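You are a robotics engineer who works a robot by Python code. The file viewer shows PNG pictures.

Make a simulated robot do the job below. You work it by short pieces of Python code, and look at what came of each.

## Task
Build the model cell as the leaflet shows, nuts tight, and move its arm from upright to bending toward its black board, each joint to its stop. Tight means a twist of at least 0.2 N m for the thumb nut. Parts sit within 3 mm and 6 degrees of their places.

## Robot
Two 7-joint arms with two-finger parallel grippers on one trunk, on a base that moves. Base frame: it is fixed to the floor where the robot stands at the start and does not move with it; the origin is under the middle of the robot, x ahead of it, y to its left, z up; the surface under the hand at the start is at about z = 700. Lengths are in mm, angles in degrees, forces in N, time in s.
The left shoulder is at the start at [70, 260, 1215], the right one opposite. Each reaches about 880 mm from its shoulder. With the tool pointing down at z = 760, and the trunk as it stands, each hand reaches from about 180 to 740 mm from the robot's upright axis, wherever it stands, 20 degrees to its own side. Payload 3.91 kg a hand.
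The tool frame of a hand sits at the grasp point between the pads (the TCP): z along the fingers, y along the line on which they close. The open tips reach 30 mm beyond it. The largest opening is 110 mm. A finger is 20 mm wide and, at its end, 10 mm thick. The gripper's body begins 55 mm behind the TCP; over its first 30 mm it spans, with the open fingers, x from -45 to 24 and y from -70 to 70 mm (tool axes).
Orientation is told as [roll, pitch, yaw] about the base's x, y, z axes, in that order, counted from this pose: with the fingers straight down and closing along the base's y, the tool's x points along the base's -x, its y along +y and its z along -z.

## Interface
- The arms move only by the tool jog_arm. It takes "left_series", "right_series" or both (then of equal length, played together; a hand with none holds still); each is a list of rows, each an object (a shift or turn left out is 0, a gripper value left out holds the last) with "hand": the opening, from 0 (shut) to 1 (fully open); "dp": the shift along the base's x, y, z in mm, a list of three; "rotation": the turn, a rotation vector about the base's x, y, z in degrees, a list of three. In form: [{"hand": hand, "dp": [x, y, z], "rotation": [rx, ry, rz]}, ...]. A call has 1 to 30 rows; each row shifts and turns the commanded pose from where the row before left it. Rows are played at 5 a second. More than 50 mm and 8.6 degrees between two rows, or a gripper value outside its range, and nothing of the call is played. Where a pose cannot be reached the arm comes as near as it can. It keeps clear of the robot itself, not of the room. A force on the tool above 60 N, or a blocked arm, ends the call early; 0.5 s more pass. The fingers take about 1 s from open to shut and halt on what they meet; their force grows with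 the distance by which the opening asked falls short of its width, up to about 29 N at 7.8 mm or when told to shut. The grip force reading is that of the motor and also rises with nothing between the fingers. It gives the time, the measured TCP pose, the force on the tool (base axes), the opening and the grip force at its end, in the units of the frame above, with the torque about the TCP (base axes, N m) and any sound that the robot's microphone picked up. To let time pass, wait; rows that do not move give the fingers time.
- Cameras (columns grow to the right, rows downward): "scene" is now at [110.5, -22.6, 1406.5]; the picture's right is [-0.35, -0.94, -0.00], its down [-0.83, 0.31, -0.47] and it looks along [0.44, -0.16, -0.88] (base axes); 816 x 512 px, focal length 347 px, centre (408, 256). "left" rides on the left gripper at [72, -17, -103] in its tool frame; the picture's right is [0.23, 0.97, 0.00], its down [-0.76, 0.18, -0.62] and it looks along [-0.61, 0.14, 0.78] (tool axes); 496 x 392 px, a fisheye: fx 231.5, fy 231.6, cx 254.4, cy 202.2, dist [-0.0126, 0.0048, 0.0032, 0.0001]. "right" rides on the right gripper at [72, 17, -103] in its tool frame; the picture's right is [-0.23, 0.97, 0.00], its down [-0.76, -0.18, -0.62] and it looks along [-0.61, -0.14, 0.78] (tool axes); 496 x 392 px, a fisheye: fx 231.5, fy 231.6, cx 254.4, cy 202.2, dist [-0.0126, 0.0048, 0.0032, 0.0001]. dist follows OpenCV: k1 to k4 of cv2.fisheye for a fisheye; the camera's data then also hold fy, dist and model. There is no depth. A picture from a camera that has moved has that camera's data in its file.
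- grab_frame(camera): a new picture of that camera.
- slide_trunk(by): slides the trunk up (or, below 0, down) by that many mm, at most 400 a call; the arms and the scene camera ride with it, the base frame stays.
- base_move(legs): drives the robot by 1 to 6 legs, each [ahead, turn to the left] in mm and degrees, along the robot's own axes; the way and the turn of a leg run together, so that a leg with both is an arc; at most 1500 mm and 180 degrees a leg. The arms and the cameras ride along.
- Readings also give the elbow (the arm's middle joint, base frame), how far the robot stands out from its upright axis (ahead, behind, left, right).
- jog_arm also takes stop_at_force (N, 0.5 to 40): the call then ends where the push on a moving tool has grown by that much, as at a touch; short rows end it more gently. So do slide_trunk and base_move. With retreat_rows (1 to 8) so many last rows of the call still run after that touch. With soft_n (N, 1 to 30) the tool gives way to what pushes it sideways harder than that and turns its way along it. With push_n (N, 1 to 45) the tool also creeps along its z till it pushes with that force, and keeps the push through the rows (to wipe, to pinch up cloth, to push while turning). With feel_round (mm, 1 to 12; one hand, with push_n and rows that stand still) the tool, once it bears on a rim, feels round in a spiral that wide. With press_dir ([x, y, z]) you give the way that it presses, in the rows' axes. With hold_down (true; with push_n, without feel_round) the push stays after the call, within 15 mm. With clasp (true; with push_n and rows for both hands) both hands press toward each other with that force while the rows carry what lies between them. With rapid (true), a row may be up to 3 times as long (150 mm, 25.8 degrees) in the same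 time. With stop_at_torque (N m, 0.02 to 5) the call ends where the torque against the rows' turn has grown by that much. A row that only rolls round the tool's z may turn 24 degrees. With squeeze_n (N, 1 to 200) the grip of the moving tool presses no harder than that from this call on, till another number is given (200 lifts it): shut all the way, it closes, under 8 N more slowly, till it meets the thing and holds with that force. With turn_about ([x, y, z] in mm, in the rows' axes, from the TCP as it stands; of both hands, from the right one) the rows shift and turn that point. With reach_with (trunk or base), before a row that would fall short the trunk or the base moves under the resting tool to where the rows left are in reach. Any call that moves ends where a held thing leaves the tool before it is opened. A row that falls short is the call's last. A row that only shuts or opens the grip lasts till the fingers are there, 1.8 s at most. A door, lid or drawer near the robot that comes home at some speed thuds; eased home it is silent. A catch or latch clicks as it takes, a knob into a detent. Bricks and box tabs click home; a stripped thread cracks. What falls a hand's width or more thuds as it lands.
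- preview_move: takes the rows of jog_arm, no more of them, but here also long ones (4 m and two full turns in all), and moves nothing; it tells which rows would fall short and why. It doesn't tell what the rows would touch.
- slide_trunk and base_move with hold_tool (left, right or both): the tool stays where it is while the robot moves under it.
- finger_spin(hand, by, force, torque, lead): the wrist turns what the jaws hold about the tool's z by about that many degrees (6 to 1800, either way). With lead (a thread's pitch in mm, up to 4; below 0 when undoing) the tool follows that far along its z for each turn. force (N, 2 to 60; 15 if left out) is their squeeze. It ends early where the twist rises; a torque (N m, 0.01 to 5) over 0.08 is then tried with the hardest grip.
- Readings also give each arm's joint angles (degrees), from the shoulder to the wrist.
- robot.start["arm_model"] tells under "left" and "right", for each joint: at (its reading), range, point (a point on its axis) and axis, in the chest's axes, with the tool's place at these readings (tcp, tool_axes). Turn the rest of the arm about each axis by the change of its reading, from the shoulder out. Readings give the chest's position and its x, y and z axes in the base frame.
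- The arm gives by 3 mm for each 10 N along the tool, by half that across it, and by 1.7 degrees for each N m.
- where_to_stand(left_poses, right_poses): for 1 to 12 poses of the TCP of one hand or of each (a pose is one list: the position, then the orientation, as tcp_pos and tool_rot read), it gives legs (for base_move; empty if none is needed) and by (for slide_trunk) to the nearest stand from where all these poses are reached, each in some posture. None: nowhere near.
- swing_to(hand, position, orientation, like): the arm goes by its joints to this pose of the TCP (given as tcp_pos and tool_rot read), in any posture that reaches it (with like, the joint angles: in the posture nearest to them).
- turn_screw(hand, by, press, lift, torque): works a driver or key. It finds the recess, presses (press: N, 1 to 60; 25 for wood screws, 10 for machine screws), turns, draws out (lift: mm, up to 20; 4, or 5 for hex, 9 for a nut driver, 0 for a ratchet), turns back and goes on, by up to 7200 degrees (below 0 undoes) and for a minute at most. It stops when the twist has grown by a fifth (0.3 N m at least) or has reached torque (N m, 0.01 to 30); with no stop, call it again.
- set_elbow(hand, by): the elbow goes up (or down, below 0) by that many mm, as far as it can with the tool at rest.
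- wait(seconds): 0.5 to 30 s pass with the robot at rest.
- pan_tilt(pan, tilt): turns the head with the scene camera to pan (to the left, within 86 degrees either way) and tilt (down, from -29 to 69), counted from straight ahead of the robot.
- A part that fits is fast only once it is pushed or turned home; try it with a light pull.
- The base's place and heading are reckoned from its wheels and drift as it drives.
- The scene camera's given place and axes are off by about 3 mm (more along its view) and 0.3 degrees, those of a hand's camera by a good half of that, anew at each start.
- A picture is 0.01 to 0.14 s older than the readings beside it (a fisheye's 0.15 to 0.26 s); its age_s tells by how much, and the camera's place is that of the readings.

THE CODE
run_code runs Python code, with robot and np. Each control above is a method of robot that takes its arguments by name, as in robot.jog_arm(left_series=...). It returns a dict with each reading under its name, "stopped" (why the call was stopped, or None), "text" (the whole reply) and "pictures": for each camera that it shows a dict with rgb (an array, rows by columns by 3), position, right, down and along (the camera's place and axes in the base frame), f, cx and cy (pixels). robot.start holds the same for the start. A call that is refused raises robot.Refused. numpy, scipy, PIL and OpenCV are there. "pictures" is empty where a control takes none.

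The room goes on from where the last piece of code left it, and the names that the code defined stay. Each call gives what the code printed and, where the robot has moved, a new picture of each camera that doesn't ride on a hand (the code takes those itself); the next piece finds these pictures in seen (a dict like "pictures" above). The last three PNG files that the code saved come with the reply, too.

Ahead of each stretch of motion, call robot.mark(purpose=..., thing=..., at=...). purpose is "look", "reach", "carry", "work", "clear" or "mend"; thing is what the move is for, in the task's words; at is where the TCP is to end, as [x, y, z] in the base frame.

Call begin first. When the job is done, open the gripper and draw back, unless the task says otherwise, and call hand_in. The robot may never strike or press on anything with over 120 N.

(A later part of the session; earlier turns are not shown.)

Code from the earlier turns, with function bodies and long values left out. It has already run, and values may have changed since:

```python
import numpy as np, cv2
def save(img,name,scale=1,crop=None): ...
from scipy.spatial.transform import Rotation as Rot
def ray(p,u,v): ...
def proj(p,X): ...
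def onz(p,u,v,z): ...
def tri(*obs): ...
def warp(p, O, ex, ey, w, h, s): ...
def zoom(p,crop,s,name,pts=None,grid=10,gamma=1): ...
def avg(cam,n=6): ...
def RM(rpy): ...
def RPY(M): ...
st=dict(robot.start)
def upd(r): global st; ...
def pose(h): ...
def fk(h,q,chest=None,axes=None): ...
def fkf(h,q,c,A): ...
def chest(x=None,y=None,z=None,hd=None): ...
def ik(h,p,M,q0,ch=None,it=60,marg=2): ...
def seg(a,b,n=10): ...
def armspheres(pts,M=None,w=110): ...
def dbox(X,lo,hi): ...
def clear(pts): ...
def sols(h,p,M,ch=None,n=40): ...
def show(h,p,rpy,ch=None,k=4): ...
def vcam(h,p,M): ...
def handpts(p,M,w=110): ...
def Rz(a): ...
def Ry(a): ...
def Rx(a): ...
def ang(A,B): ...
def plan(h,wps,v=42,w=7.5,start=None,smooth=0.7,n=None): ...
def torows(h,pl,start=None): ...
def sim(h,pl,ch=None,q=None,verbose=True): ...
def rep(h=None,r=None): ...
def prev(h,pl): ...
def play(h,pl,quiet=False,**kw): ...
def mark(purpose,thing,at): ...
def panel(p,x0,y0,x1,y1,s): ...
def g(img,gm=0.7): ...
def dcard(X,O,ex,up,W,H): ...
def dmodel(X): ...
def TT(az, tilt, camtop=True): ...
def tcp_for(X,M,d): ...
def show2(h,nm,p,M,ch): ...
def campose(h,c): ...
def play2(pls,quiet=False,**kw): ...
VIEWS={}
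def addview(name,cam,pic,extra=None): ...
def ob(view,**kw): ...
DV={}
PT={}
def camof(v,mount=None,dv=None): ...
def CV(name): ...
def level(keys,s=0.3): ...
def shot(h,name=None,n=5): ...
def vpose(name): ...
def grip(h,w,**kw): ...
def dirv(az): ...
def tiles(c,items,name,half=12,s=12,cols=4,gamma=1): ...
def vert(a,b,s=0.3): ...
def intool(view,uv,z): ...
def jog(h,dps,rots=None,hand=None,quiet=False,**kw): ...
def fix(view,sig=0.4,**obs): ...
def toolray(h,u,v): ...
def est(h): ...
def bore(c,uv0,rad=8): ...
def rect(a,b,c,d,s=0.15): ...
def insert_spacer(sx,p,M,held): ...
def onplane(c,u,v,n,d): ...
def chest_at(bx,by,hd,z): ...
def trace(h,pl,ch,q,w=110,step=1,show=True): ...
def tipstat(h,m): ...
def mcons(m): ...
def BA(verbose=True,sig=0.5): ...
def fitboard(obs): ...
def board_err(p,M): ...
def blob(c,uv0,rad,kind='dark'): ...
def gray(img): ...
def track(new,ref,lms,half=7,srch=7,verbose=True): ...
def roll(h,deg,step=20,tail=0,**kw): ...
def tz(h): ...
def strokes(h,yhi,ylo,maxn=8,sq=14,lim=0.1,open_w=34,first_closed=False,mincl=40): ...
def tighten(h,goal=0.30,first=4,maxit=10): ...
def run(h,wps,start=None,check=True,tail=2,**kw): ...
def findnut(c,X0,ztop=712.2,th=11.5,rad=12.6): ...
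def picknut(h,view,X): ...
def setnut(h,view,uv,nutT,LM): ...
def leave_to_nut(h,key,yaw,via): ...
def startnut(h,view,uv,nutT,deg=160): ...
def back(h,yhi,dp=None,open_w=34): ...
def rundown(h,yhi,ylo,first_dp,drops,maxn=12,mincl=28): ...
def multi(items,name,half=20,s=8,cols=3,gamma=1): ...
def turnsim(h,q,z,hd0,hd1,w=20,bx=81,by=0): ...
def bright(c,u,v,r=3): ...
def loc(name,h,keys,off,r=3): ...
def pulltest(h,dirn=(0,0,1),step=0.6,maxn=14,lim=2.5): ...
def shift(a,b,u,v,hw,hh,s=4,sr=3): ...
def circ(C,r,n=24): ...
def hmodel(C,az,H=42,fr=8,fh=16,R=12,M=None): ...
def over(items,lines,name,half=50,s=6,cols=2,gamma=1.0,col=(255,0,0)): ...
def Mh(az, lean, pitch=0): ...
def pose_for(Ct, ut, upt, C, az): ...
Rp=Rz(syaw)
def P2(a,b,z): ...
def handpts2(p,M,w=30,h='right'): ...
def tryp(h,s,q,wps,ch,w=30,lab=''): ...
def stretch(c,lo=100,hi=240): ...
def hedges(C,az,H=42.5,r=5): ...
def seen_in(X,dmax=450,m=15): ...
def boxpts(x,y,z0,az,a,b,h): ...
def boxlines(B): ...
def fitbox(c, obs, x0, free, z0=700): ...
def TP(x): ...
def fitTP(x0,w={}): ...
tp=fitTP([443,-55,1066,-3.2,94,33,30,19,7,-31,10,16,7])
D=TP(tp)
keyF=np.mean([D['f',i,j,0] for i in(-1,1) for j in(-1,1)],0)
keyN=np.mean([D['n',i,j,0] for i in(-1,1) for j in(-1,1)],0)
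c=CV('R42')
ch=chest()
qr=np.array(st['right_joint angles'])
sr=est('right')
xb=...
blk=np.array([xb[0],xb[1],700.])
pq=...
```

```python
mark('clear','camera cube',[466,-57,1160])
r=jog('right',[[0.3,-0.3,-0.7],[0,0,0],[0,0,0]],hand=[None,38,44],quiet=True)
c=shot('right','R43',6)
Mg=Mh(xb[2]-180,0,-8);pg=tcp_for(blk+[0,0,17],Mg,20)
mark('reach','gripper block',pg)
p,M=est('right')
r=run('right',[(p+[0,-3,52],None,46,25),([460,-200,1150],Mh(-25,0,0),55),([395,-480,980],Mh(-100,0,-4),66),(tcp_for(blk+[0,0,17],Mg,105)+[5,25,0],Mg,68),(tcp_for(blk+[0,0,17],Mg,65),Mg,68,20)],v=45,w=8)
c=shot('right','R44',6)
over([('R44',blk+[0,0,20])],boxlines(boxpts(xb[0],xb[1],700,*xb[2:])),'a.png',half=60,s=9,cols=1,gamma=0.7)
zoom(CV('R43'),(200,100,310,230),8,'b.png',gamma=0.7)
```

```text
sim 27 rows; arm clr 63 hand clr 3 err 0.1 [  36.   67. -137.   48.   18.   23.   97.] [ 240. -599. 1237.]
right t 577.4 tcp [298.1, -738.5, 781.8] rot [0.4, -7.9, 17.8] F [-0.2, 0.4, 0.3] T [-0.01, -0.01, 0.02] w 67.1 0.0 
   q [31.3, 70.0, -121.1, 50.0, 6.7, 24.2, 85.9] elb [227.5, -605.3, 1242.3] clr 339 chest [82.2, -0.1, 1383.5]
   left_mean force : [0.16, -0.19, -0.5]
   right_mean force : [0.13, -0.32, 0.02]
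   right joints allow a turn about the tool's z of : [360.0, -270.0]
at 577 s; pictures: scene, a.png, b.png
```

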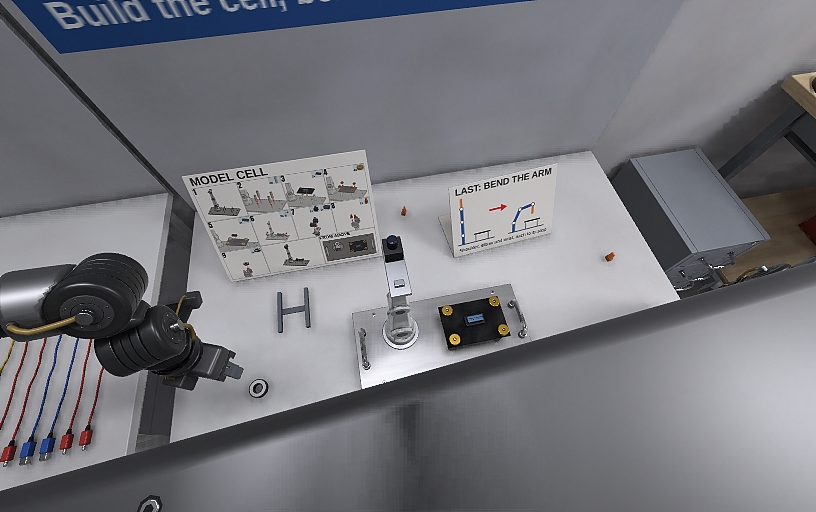

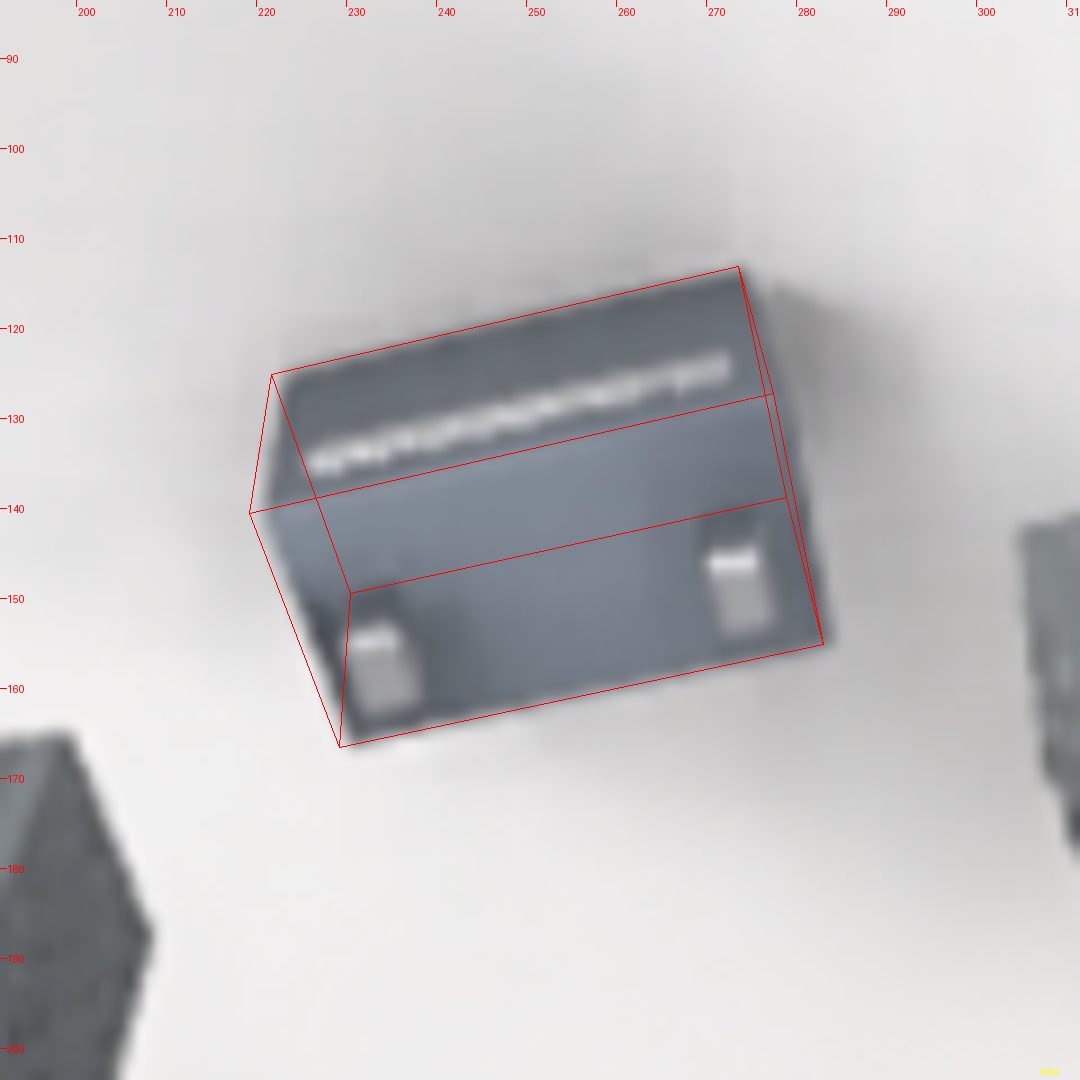

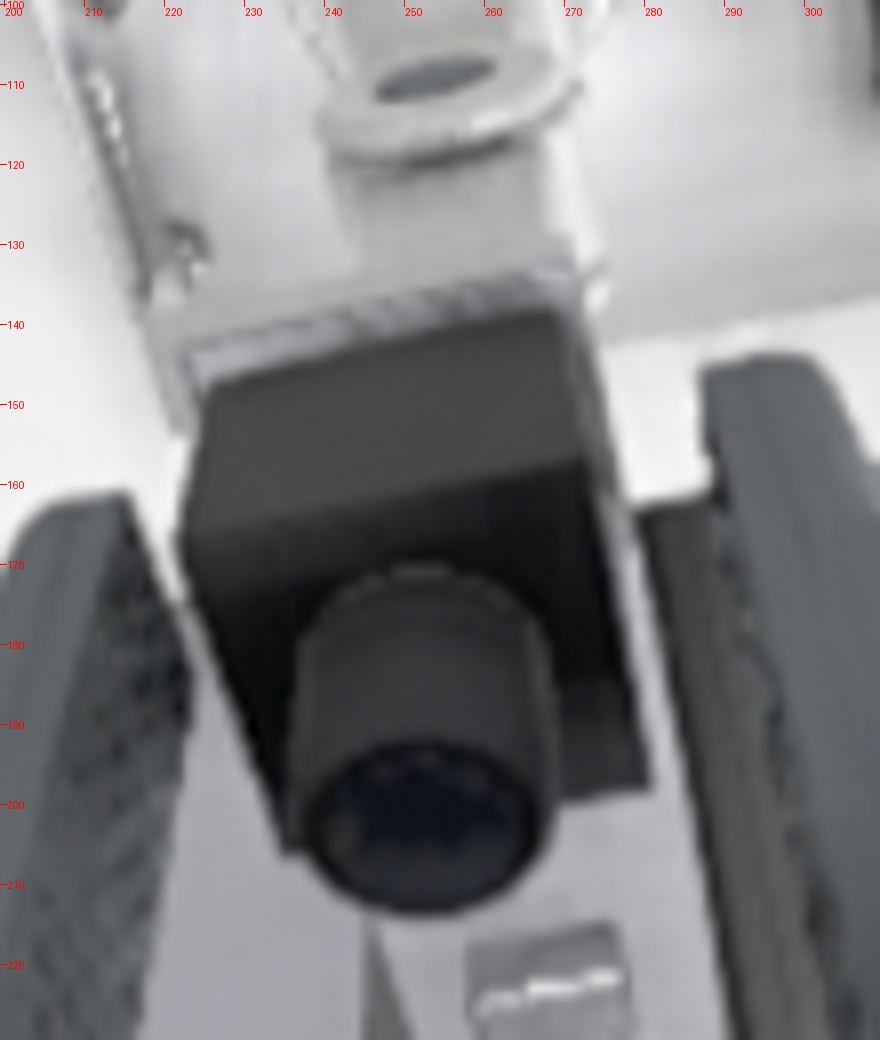

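```python
c=CV('R44')
xb=fitbox(c,{(1,1,0):(222.7,125),(1,-1,0):(274.6,113),(1,1,1):(220.5,140),(1,-1,1):(278.7,127.2),(-1,1,1):(230.3,166.9),(-1,-1,1):(284.3,155)},[304.8,-737.8,-162.2,25.3,43.5,25.1],[0,1,2,3,4,5])
p,M=vpose('R44');blk=np.array([xb[0],xb[1],700])
Mg=Mh(xb[2],0,-8);pg=tcp_for(blk+[0,0,16.5],Mg,21)
d=pg-p;rv=Rot.from_matrix(Mg@M.T).as_rotvec(degrees=True);print(d,rv)
ax=Mg[:,2]*(d@Mg[:,2]);lat=d-ax
r=jog('right',[ax*.3+lat*.6,ax*.35+lat*.4,ax*.25,ax*.1,[0,0,0]],rots=[rv*.6,rv*.4]+[[0,0,0]]*3,hand=[66,62,57,54,52],quiet=True)
r=grip('right',0)
c=shot('right','R45',6)
over([('R45',blk+[0,0,20])],boxlines(boxpts(xb[0],xb[1],700,*xb[2:])),'a.png',half=60,s=9,cols=1,gamma=0.7)
```

```text
box [ 304.8  -736.83 -162.2    25.65   43.59   24.95] res [ 0.  -0.   0.1 -0.  -0.1  0.2  0.  -0.2  0.1 -0.3 -0.1  0.2]
[  5.04   1.7  -44.82] [-0.41 -0.11  0.  ]
right t 580.5 tcp [302.4, -738.6, 739.1] rot [-0.4, -7.8, 18.0] F [0.6, -1.0, 1.0] T [-0.01, -0.02, -0.02] w 43.1 28.5 
   q [21.6, 60.1, -115.3, 32.8, 9.7, 29.4, 90.1] elb [228.0, -573.5, 1178.4] clr 337 chest [82.2, 0.0, 1383.5]
   left_mean force : [0.02, 0.09, 0.25]
   right_mean force : [-0.14, 0.03, 0.25]
   right joints allow a turn about the tool's z of : [140.0, -290.0]
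at 581 s; pictures: scene, a.png
```

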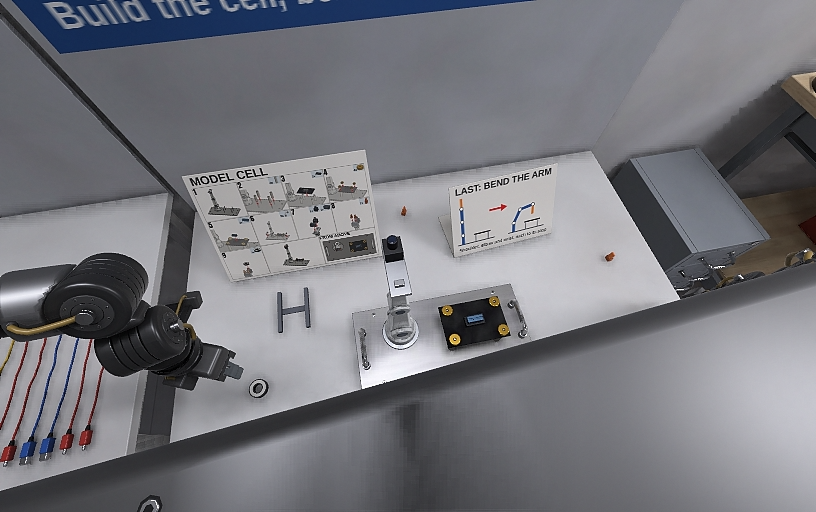

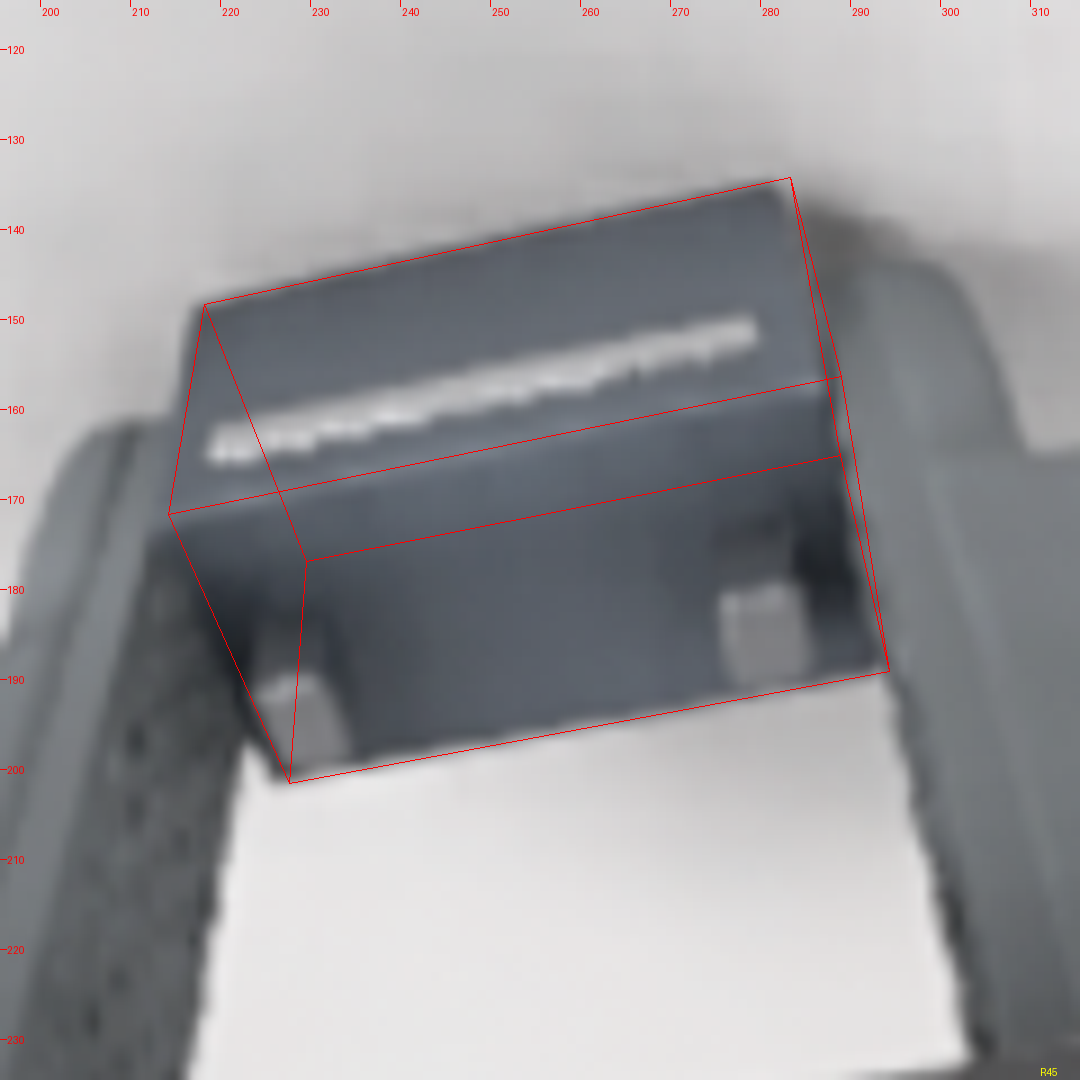

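```python
c=CV('R45');p,M=vpose('R45')
x=fitbox(c,{(1,1,0):(216.7,148.3),(1,-1,0):(281.7,134.5),(1,1,1):(212,172),(-1,1,1):(225.7,202),(-1,-1,1):(292.8,189.3)},xb,[0,1,2,3,4,5])
bC=M.T@(np.array([x[0],x[1],700])-p);bU=M.T@np.r_[dirv(x[2])[:2],0];bUp=M.T@[0,0,1.];print(bC,bU,bUp);bdim=x[3:]
pq,Mq=pose_for(bC,bU,bUp,keyN,-3.2);print(pq,RPY(Mq))
mark('carry','gripper block',pq)
r=run('right',[(p+[0,3,55],None,None,30),([385,-480,970],Mh(-100,0,-8),None),([420,-220,1135],Mh(-25,0,-8),None),(pq+[0,-45,45],Mq,None),(pq+[-2,-3,36],Mq,None,20)],v=45,w=8)
c=shot('right','R46',8);save(c['rgb'],'a.png',2)
zoom(c,(200,70,310,180),10,'b.png')
```

```text
box [ 304.89 -737.96 -162.34   25.6    43.74   25.24] res [-0.2  0.1  0.1 -0.2  0.2  0.1  0.  -0.2 -0.1  0.2]
[ 1.74  0.05 38.92] [ 0.99  0.   -0.14] [-0.14 -0.01 -0.99]
[ 414.3   -53.33 1110.21] [ -0.42  -7.77 176.94]
sim 26 rows; arm clr 91 hand clr 0 err 0.1 [ 124.   -0. -126.  131.  -38.   12.   37.] [ 481. -227. 1578.]
right t 586.3 tcp [412.9, -56.5, 1144.9] rot [-0.3, -7.9, 176.8] F [0.5, 1.0, -0.3] T [0.01, 0.01, 0.0] w 43.0 28.8 
   q [105.1, 7.8, -102.2, 130.0, -67.7, 11.4, 36.1] elb [522.2, -275.7, 1476.1] clr 90 chest [82.5, -1.2, 1383.3]
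   left_mean force : [-0.11, 0.04, 0.08]
   right_mean force : [0.2, 0.25, -0.3]
   right joints allow a turn about the tool's z of : [130.0, -200.0]
at 586 s; pictures: scene, a.png, b.png
```

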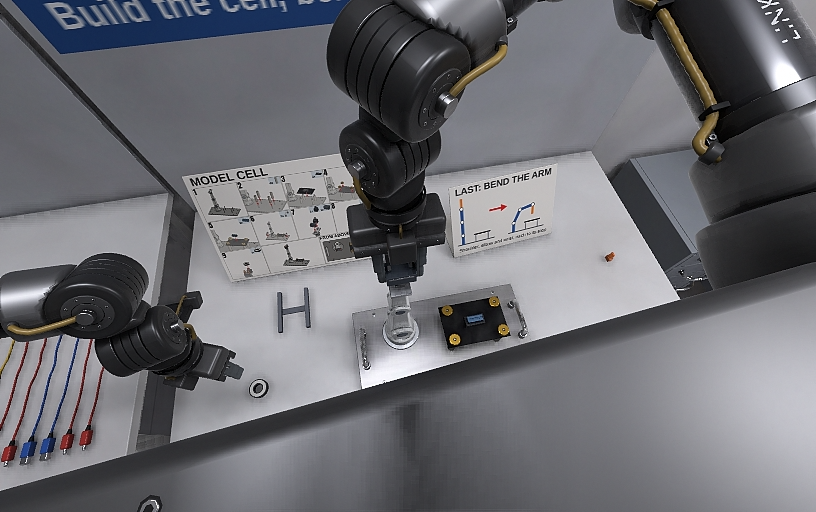

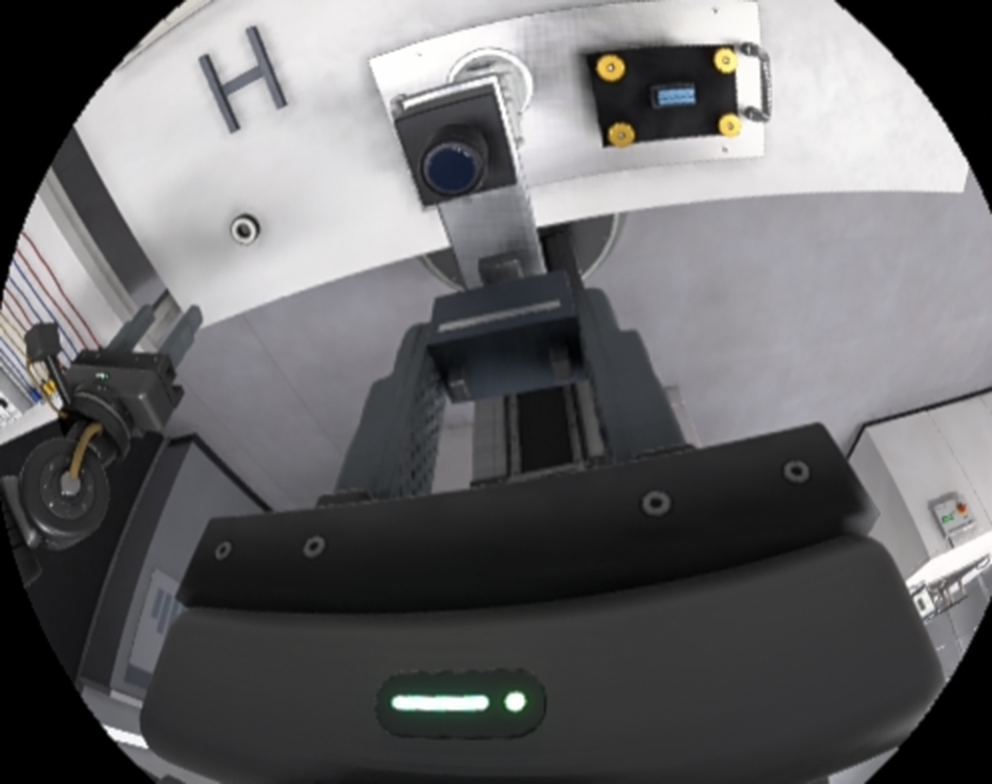

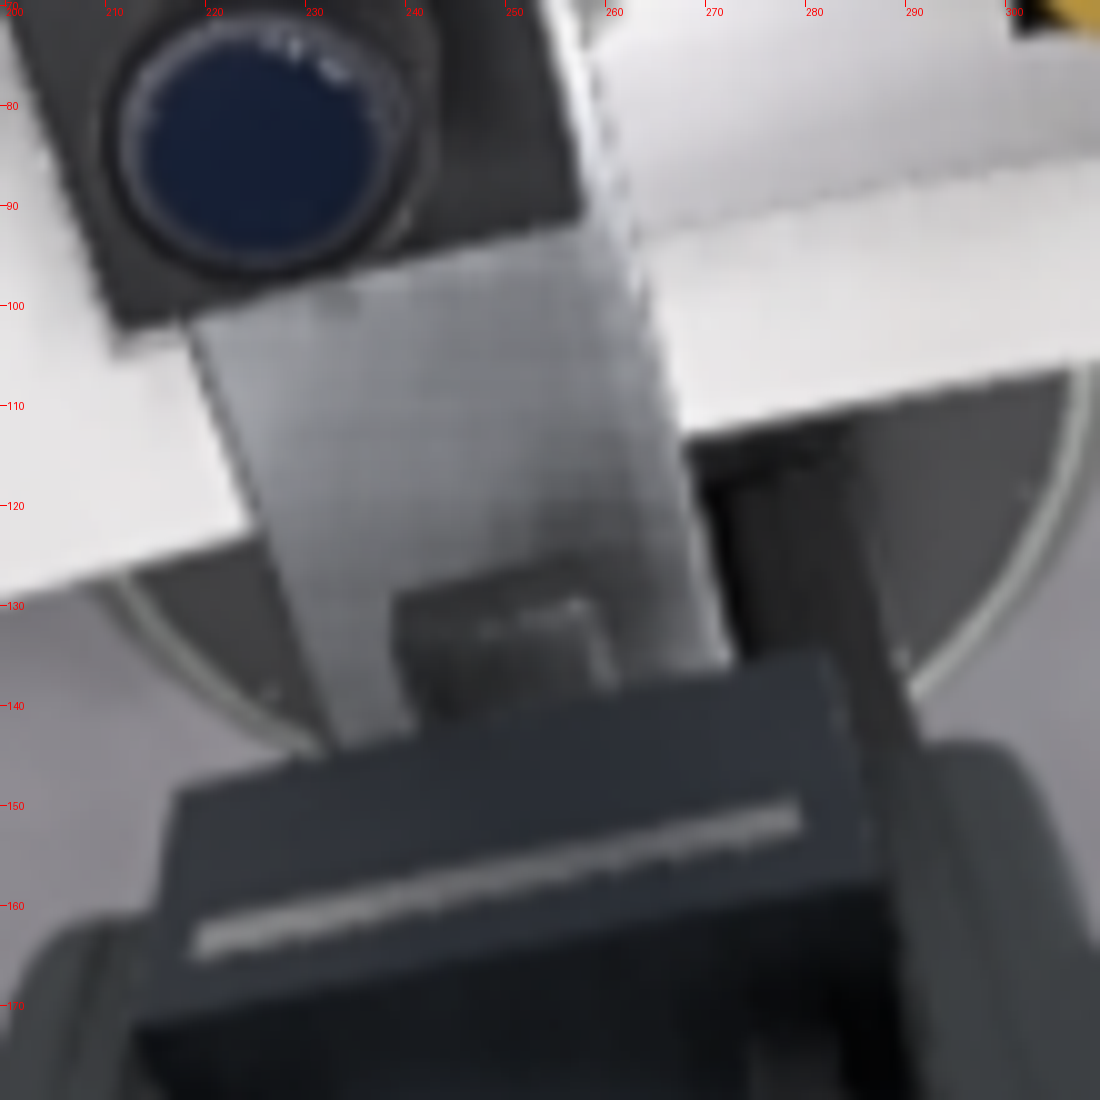

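```python
CB=boxpts(keyF[0],keyF[1],tp[2],-3.2,29.35,29.35,27.2)
for (i,j,k),X in CB.items():PT['cube%d%d%d'%(i>0,j>0,k)]=X
c=CV('R46')
zoom(c,(190,30,275,115),12,'a.png',pts=[CB[k] for k in CB],gamma=0.6)
```

```text
at 586 s; pictures: a.png
```

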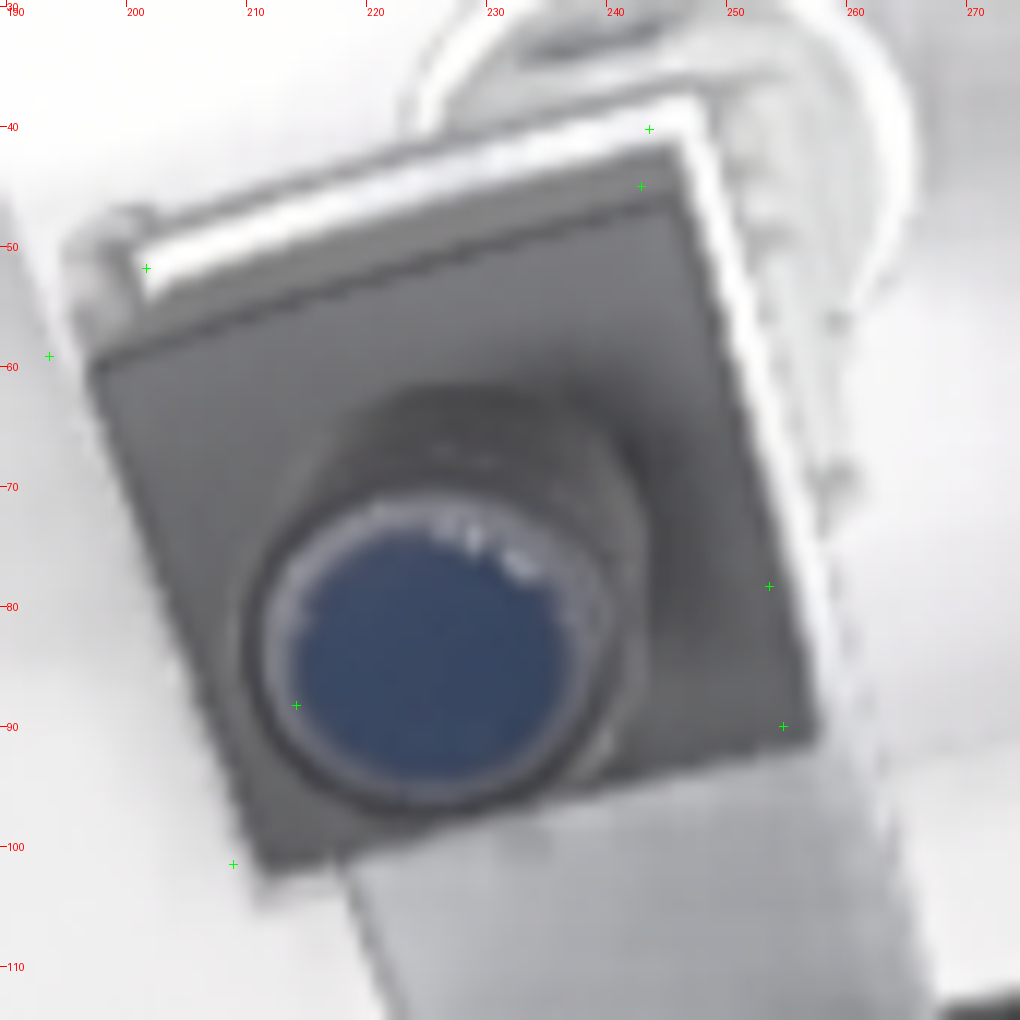

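```python
VIEWS['R46']['sig']=[3,3,1.5,.15,.15,.4]
p,M=fix('R46',cube111=(196.4,59.8),cube101=(246.1,46.0),cube011=(211.3,102.8),cube001=(258.1,91.4),cube100=(246.2,41.2))
c=CV('R46');print(p,RPY(M))
print([ (Rp.T@(onz(c,*u,z)-keyN)).round(1) for u,z in [((238.8,129),tp[2]),((238.3,133.5),tp[2]+9),((258.3,129.3),tp[2]+9),((218,102),tp[2]),((232.5,143),tp[2]),((263,95),tp[2]),((272.8,135),tp[2])]])
# near key as seen in R43 (cube seated, fingers open)
over([('R46',keyN)],boxlines(boxpts(keyN[0],keyN[1],tp[2],-3.2,tp[10],tp[11],9))+[np.array([D['p',1,1],D['p',-1,1],D['p',-1,-1],D['p',1,-1]])],'a.png',half=35,s=14,cols=1,gamma=0.7)
print(pq-p,Rot.from_matrix(Mq@M.T).as_rotvec(degrees=True))
```

```text
fix R46 [ 0.96  1.5  -1.12 -0.01 -0.01  0.07] res [-0.1  0.2  0.1  0.1  0.2 -0.1 -0.3 -0.1  0.1 -0.1]
[ 413.64  -54.96 1144.78] [ -0.38  -8.03 177.06]
[array([4.6, 7.8, 0. ]), array([5.5, 7.7, 9. ]), array([ 5.4, -7.8,  9. ]), array([31.3, 16.6,  0. ]), array([-6.8, 16.3,  0. ]), array([ 28.4, -16.8,   0. ]), array([ -7.3, -17.4,   0. ])]
[  0.65   1.63 -34.57] [ 0.02 -0.26 -0.13]
at 586 s; pictures: a.png
```

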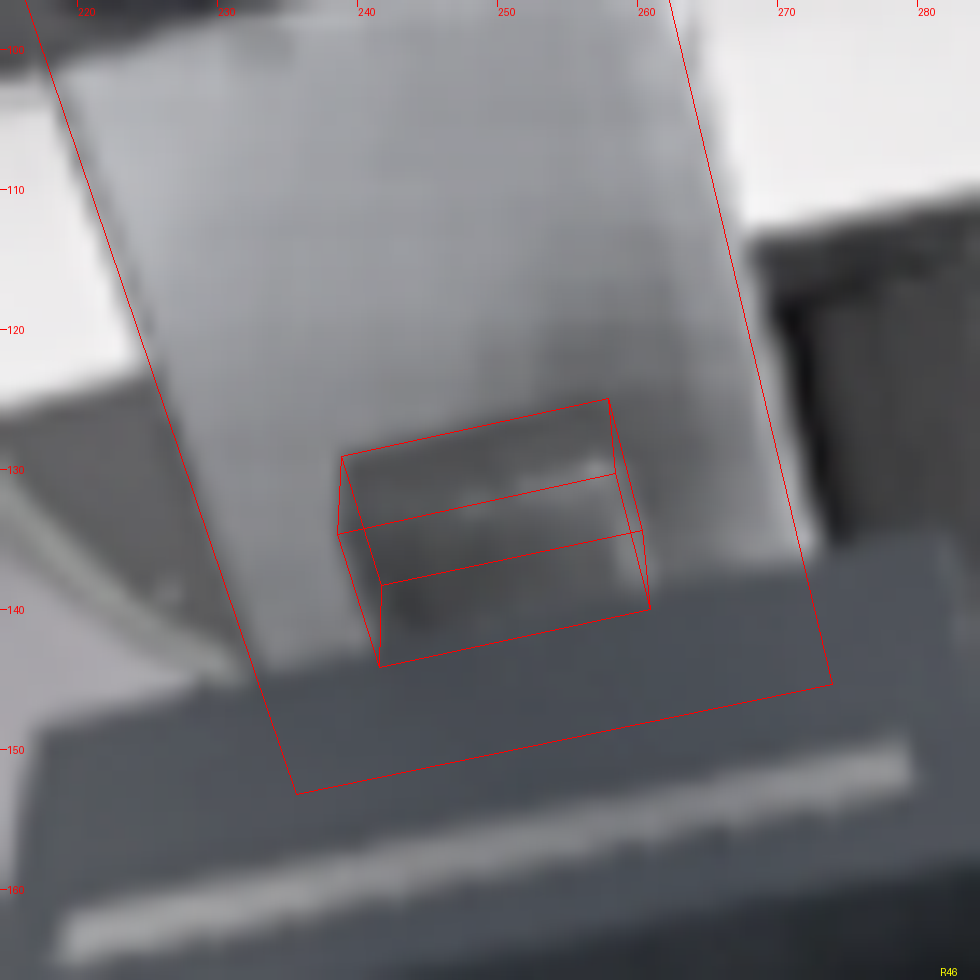

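```python
d=pq+[0,0,12.5]-p;rv=Rot.from_matrix(Mq@M.T).as_rotvec(degrees=True)
mark('work','gripper block',pq)
r=jog('right',[d*[.6,.6,.35],d*[.4,.4,.4],d*[0,0,.25],[0,0,0],[0,0,0]],rots=[rv*.6,rv*.4]+[[0,0,0]]*3)
c=shot('right','R47',8);DV['R47']=DV['R46'].copy();c=CV('R47')
zoom(c,(185,30,285,150),9,'a.png',pts=[CB[k] for k in CB if k[2]==1]+[CB[1,-1,0]],gamma=0.6)
```

```text
right t 587.3 tcp [414.8, -53.8, 1122.3] rot [-0.3, -7.9, 176.9] F [0.0, -0.8, -0.5] T [0.05, 0.02, 0.01] w 43.0 28.9 
   q [102.3, 6.9, -104.1, 128.6, -67.8, 8.2, 34.9] elb [527.3, -266.8, 1454.7] clr 68 chest [82.5, -0.8, 1383.3]
   left_mean force : [-0.29, -0.37, -0.06]
   right_mean force : [-0.31, 0.25, -0.62]
   right joints allow a turn about the tool's z of : [130.0, -200.0]
at 587 s; pictures: scene, a.png
```

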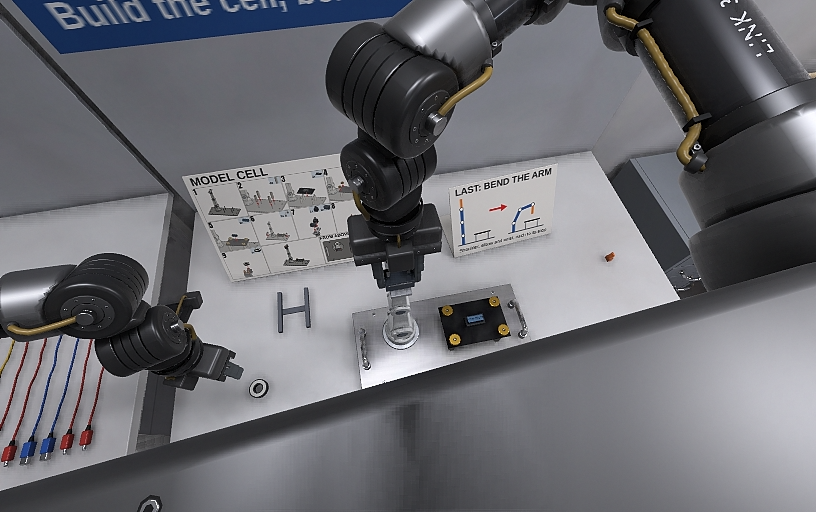

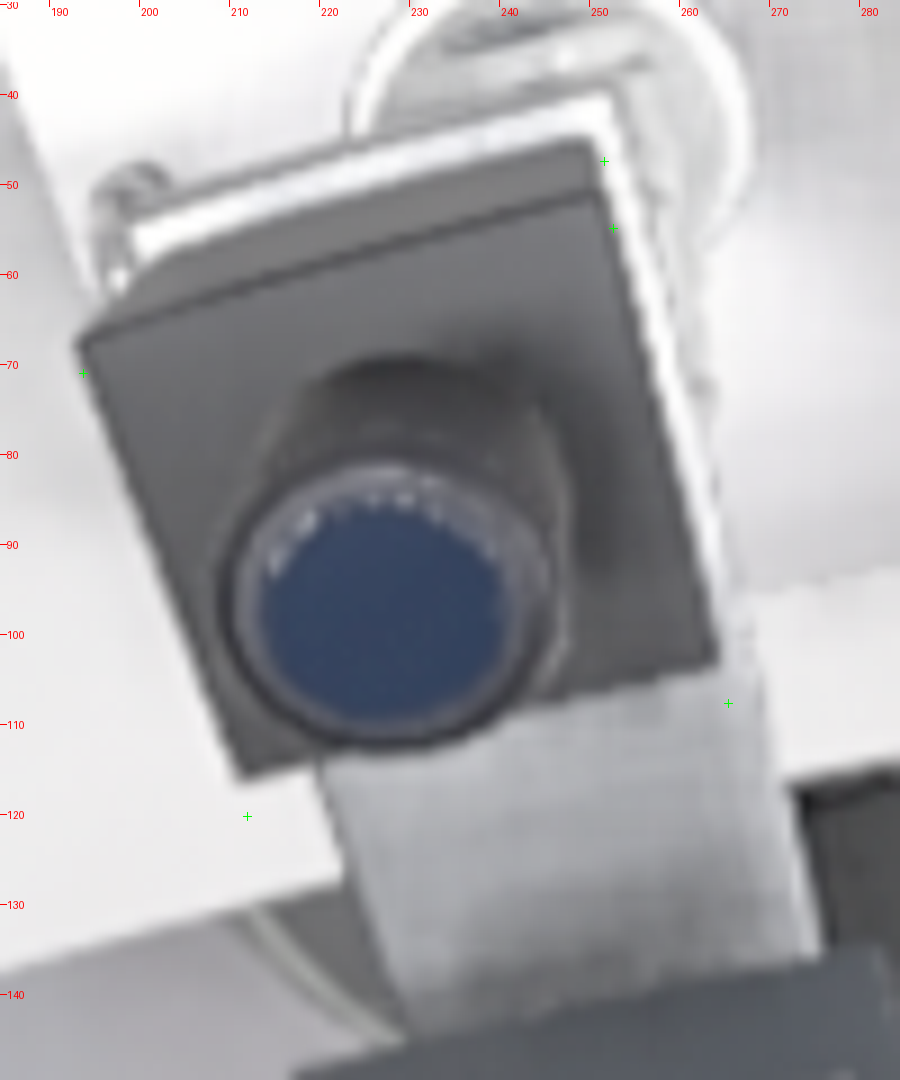

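```python
VIEWS['R47']['sig']=[3,3,1.5,.15,.15,.4]
p,M=fix('R47',cube111=(192.8,67.3),cube101=(251.3,50.8),cube011=(210.9,116.7),cube001=(264.6,103.2),cube100=(250.3,44.3))
d=keyN-(p+M@bC);print(p,d,Rot.from_matrix(Mq@M.T).as_rotvec(degrees=True))
r=jog('right',[[d[0],d[1],-1.5]]+[[0,0,-1.7]]*9,stop_at_force=6)
c=shot('right','R48',6);DV['R48']=DV['R47'].copy();c=CV('R48');print(vpose('R48')[0],pq)
zoom(c,(185,30,305,180),7,'a.png',pts=[CB[k] for k in CB if k[2]==1]+[CB[1,-1,0]],gamma=0.6)
```

```text
fix R47 [-0.96  1.75  0.02 -0.03 -0.   -0.2 ] res [-0.1 -0.1 -0.1  0.   0.2 -0.2 -0.2  0.4  0.2 -0.1]
[ 413.98  -52.2  1123.07] [  0.45  -1.13 -12.87] [ 0.02 -0.2   0.13]
right t 589.9 tcp [415.9, -52.9, 1111.0] rot [-0.5, -7.8, 177.0] F [-0.4, 0.0, -3.0] T [0.11, 0.01, -0.03] w 43.0 28.8 
   q [100.7, 6.7, -105.2, 128.3, -67.9, 6.0, 34.3] elb [530.6, -268.0, 1446.9] clr 55 chest [82.6, -0.9, 1383.2]
STOPPED stopped in row 10 (right hand): the force on the tool changed by as much as was asked; the commanded pose now lies on the row's line, as far along as the tool got
   right joints allow a turn about the tool's z of : [130.0, -200.0]
   heard : snap
   stopped in row 10 (right hand) : the force on the tool changed by as much as was asked; the commanded pose now lies on the row's line, as far along as the tool got
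[ 413.97  -52.25 1110.54] [ 414.3   -53.33 1110.21]
at 590 s; pictures: scene, a.png
```

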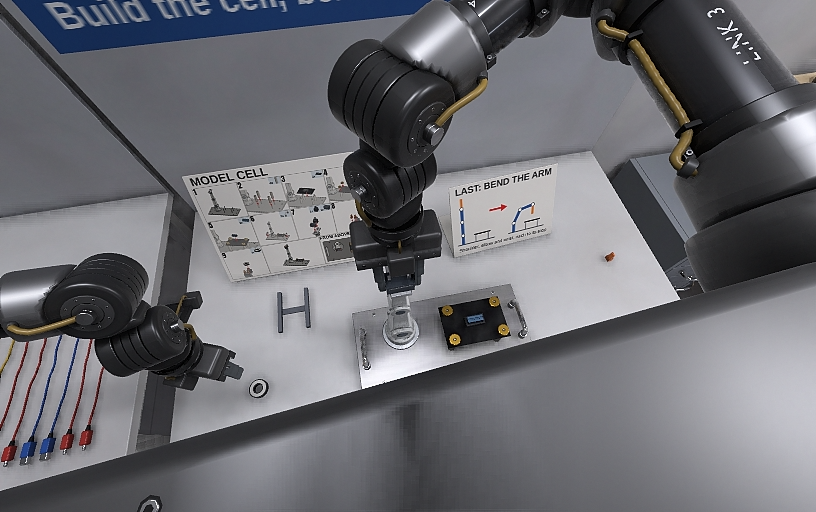

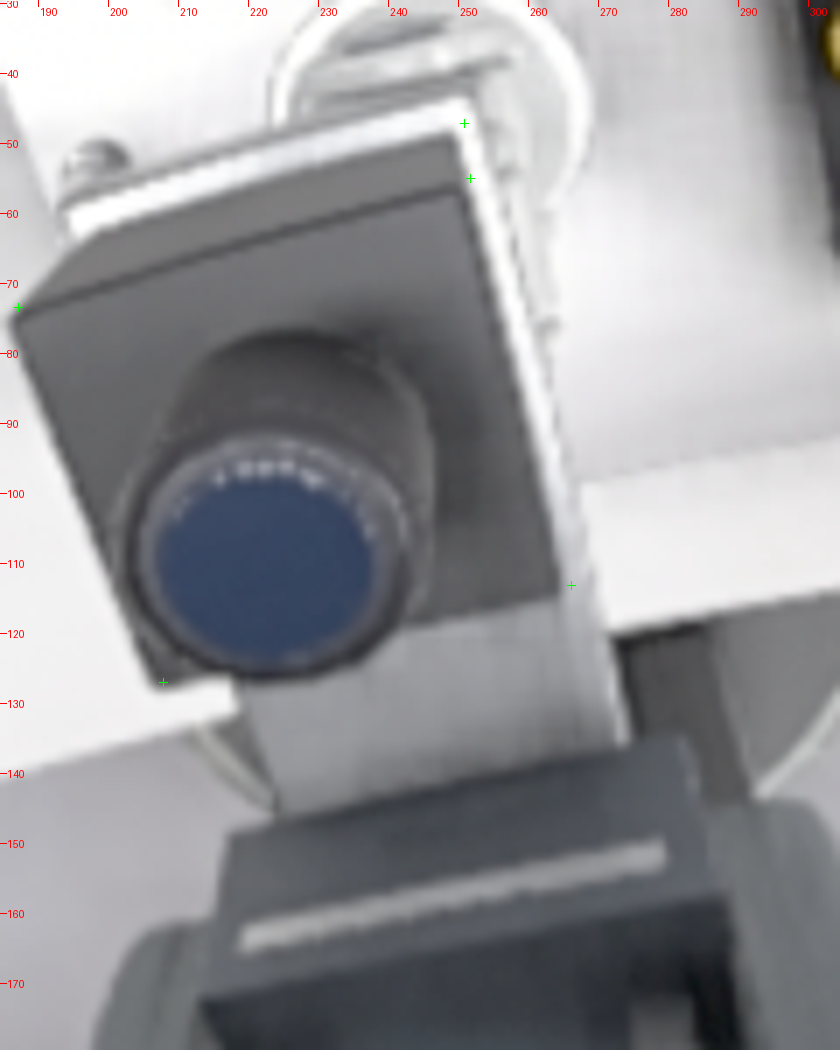

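```python
ch=chest();qr=np.array(st['right_joint angles']);sr=est('right')
f1=np.array([501.5,-672.6,700]);f2=np.array([792,-150.5,700.])
ub=np.r_[dirv(-3.2)[:2],0];nb=np.cross([0,0,1],ub)
pinR=keyN+[0,0,25.1]-14.85*nb;pinL=keyN+[0,0,25.1]+14.85*nb
for pit in (15,20,25):
    Mg=Mh(-90,0,pit);pg=tcp_for(f1+[0,0,6],Mg,30)
    s1,q1=tryp('right',sr,qr,[(sr[0]+[0,0,45],None),([440,-200,1150],Mh(-30,0,0)),([480,-480,960],Mh(-80,0,pit/2)),(pg+[0,25,70],Mg),(pg,Mg)],ch,lab='pick %d'%pit)
    Mq=Mh(-93.2,0,pit);pq=tcp_for(pinR+[0,0,6],Mq,30)
    s1,q1=tryp('right',s1,q1,[(pg+[0,0,60],None),([460,-480,960],None),([425,-220,1150],Mq),(pq+[0,-40,40],Mq),(pq+[0,0,35],None),(pq,None)],ch,lab='   place')
for az,pit in ((58,0),(58,10),(-32,10),(-32,0),(-122,0)):
    Mf=Mh(az,0,pit);pf=tcp_for(f2+[0,0,5],Mf,30)
    print(az,pit,robot.where_to_stand(right_poses=[list(pf)+list(RPY(Mf))])['text'])
```

```text
pick 15 clr 68 0 err 0.1 q [  49.   39. -141.   28.  -19.   18.   30.] elb [ 376. -479. 1164.]
   place clr 74 0 err 2.6 q [ 129.  -18. -130.  127.  -39.   16.  136.] elb [ 440. -118. 1592.]
pick 20 clr 68 0 err 0.1 q [  51.   38. -142.   32.  -22.   11.   31.] elb [ 383. -475. 1168.]
   place clr 71 0 err 0.1 q [ 121.  -16. -122.  124.  -55.   20.  134.] elb [ 467. -126. 1555.]
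pick 25 clr 68 0 err 0.1 q [  51.   37. -143.   33.  -26.    5.   33.] elb [ 388. -467. 1166.]
   place clr 69 0 err 0.1 q [ 111.  -14. -112.  120.  -76.   22.  131.] elb [ 495. -132. 1498.]
58 0 legs: [[0.0, 26.6], [167.7, 0.0], [0.0, -26.6]]
by: -200.0
58 10 legs: [[150.0, 0.0]]
by: -200.0
-32 10 legs: [[150.0, 0.0]]
by: -200.0
-32 0 legs: [[0.0, 26.6], [167.7, 0.0], [0.0, -26.6]]
by: -200.0
-122 0 legs: [[0.0, 26.6], [167.7, 0.0], [0.0, -26.6]]
by: -200.0
at 590 s; pictures: scene
```

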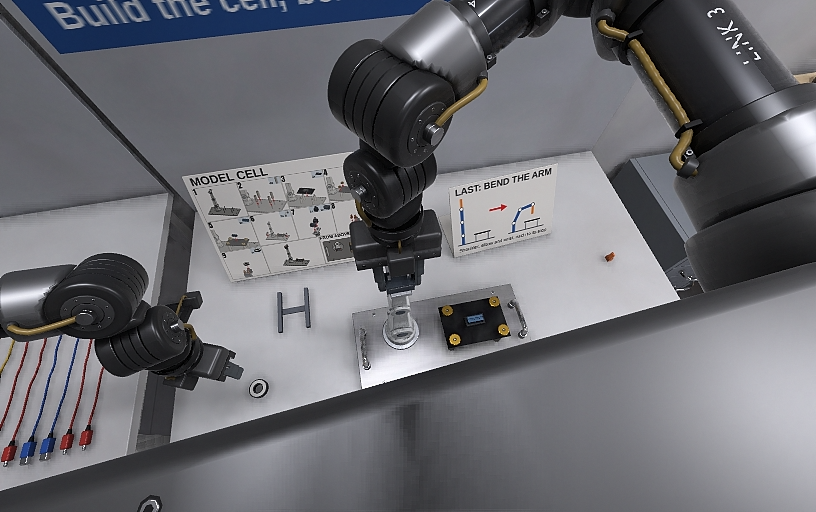

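```python
mark('clear','gripper block',[414,-55,1160])
r=jog('right',[[0,0,-0.8],[0,0,0],[0,0,0]],hand=[None,52,57],quiet=True)
c=shot('right','R49',6)
Mg=Mh(-90,0,20)
mark('reach','orange finger',tcp_for(f1+[0,0,6],Mg,30))
p,M=est('right')
r=run('right',[(p+[3,-2,48],None,57,25),([440,-200,1155],Mh(-28,0,0),50),([482,-480,960],Mh(-80,0,12),42),(tcp_for(f1+[0,0,6],Mg,115)+[0,15,0],Mg,38),(tcp_for(f1+[0,0,6],Mg,72),Mg,38,20)],v=45,w=8)
c=shot('right','R50',8)
over([('R50',f1+[0,0,15])],boxlines(boxpts(f1[0],f1[1],700,-90,11.6,15.5,12)),'a.png',half=40,s=13,cols=1,gamma=0.8)
zoom(CV('R49'),(200,120,310,220),9,'b.png',gamma=0.7)
```

```text
sim 22 rows; arm clr 63 hand clr 2 err 0.1 [  62.   45. -143.   52.  -26.    0.   31.] [ 397. -510. 1229.]
right t 595.8 tcp [501.6, -648.1, 773.5] rot [0.0, 20.0, 90.0] F [0.2, 0.4, -0.1] T [-0.03, 0.01, 0.01] w 38.3 0.1 
   q [55.3, 48.9, -121.2, 49.8, -35.2, -6.1, 16.2] elb [371.7, -525.7, 1215.7] clr 146 chest [81.1, 0.0, 1382.9]
   left_mean force : [-0.01, 0.18, 0.24]
   right_mean force : [0.07, -0.43, -0.93]
   right joints allow a turn about the tool's z of : [360.0, -200.0]
at 596 s; pictures: scene, a.png, b.png
```

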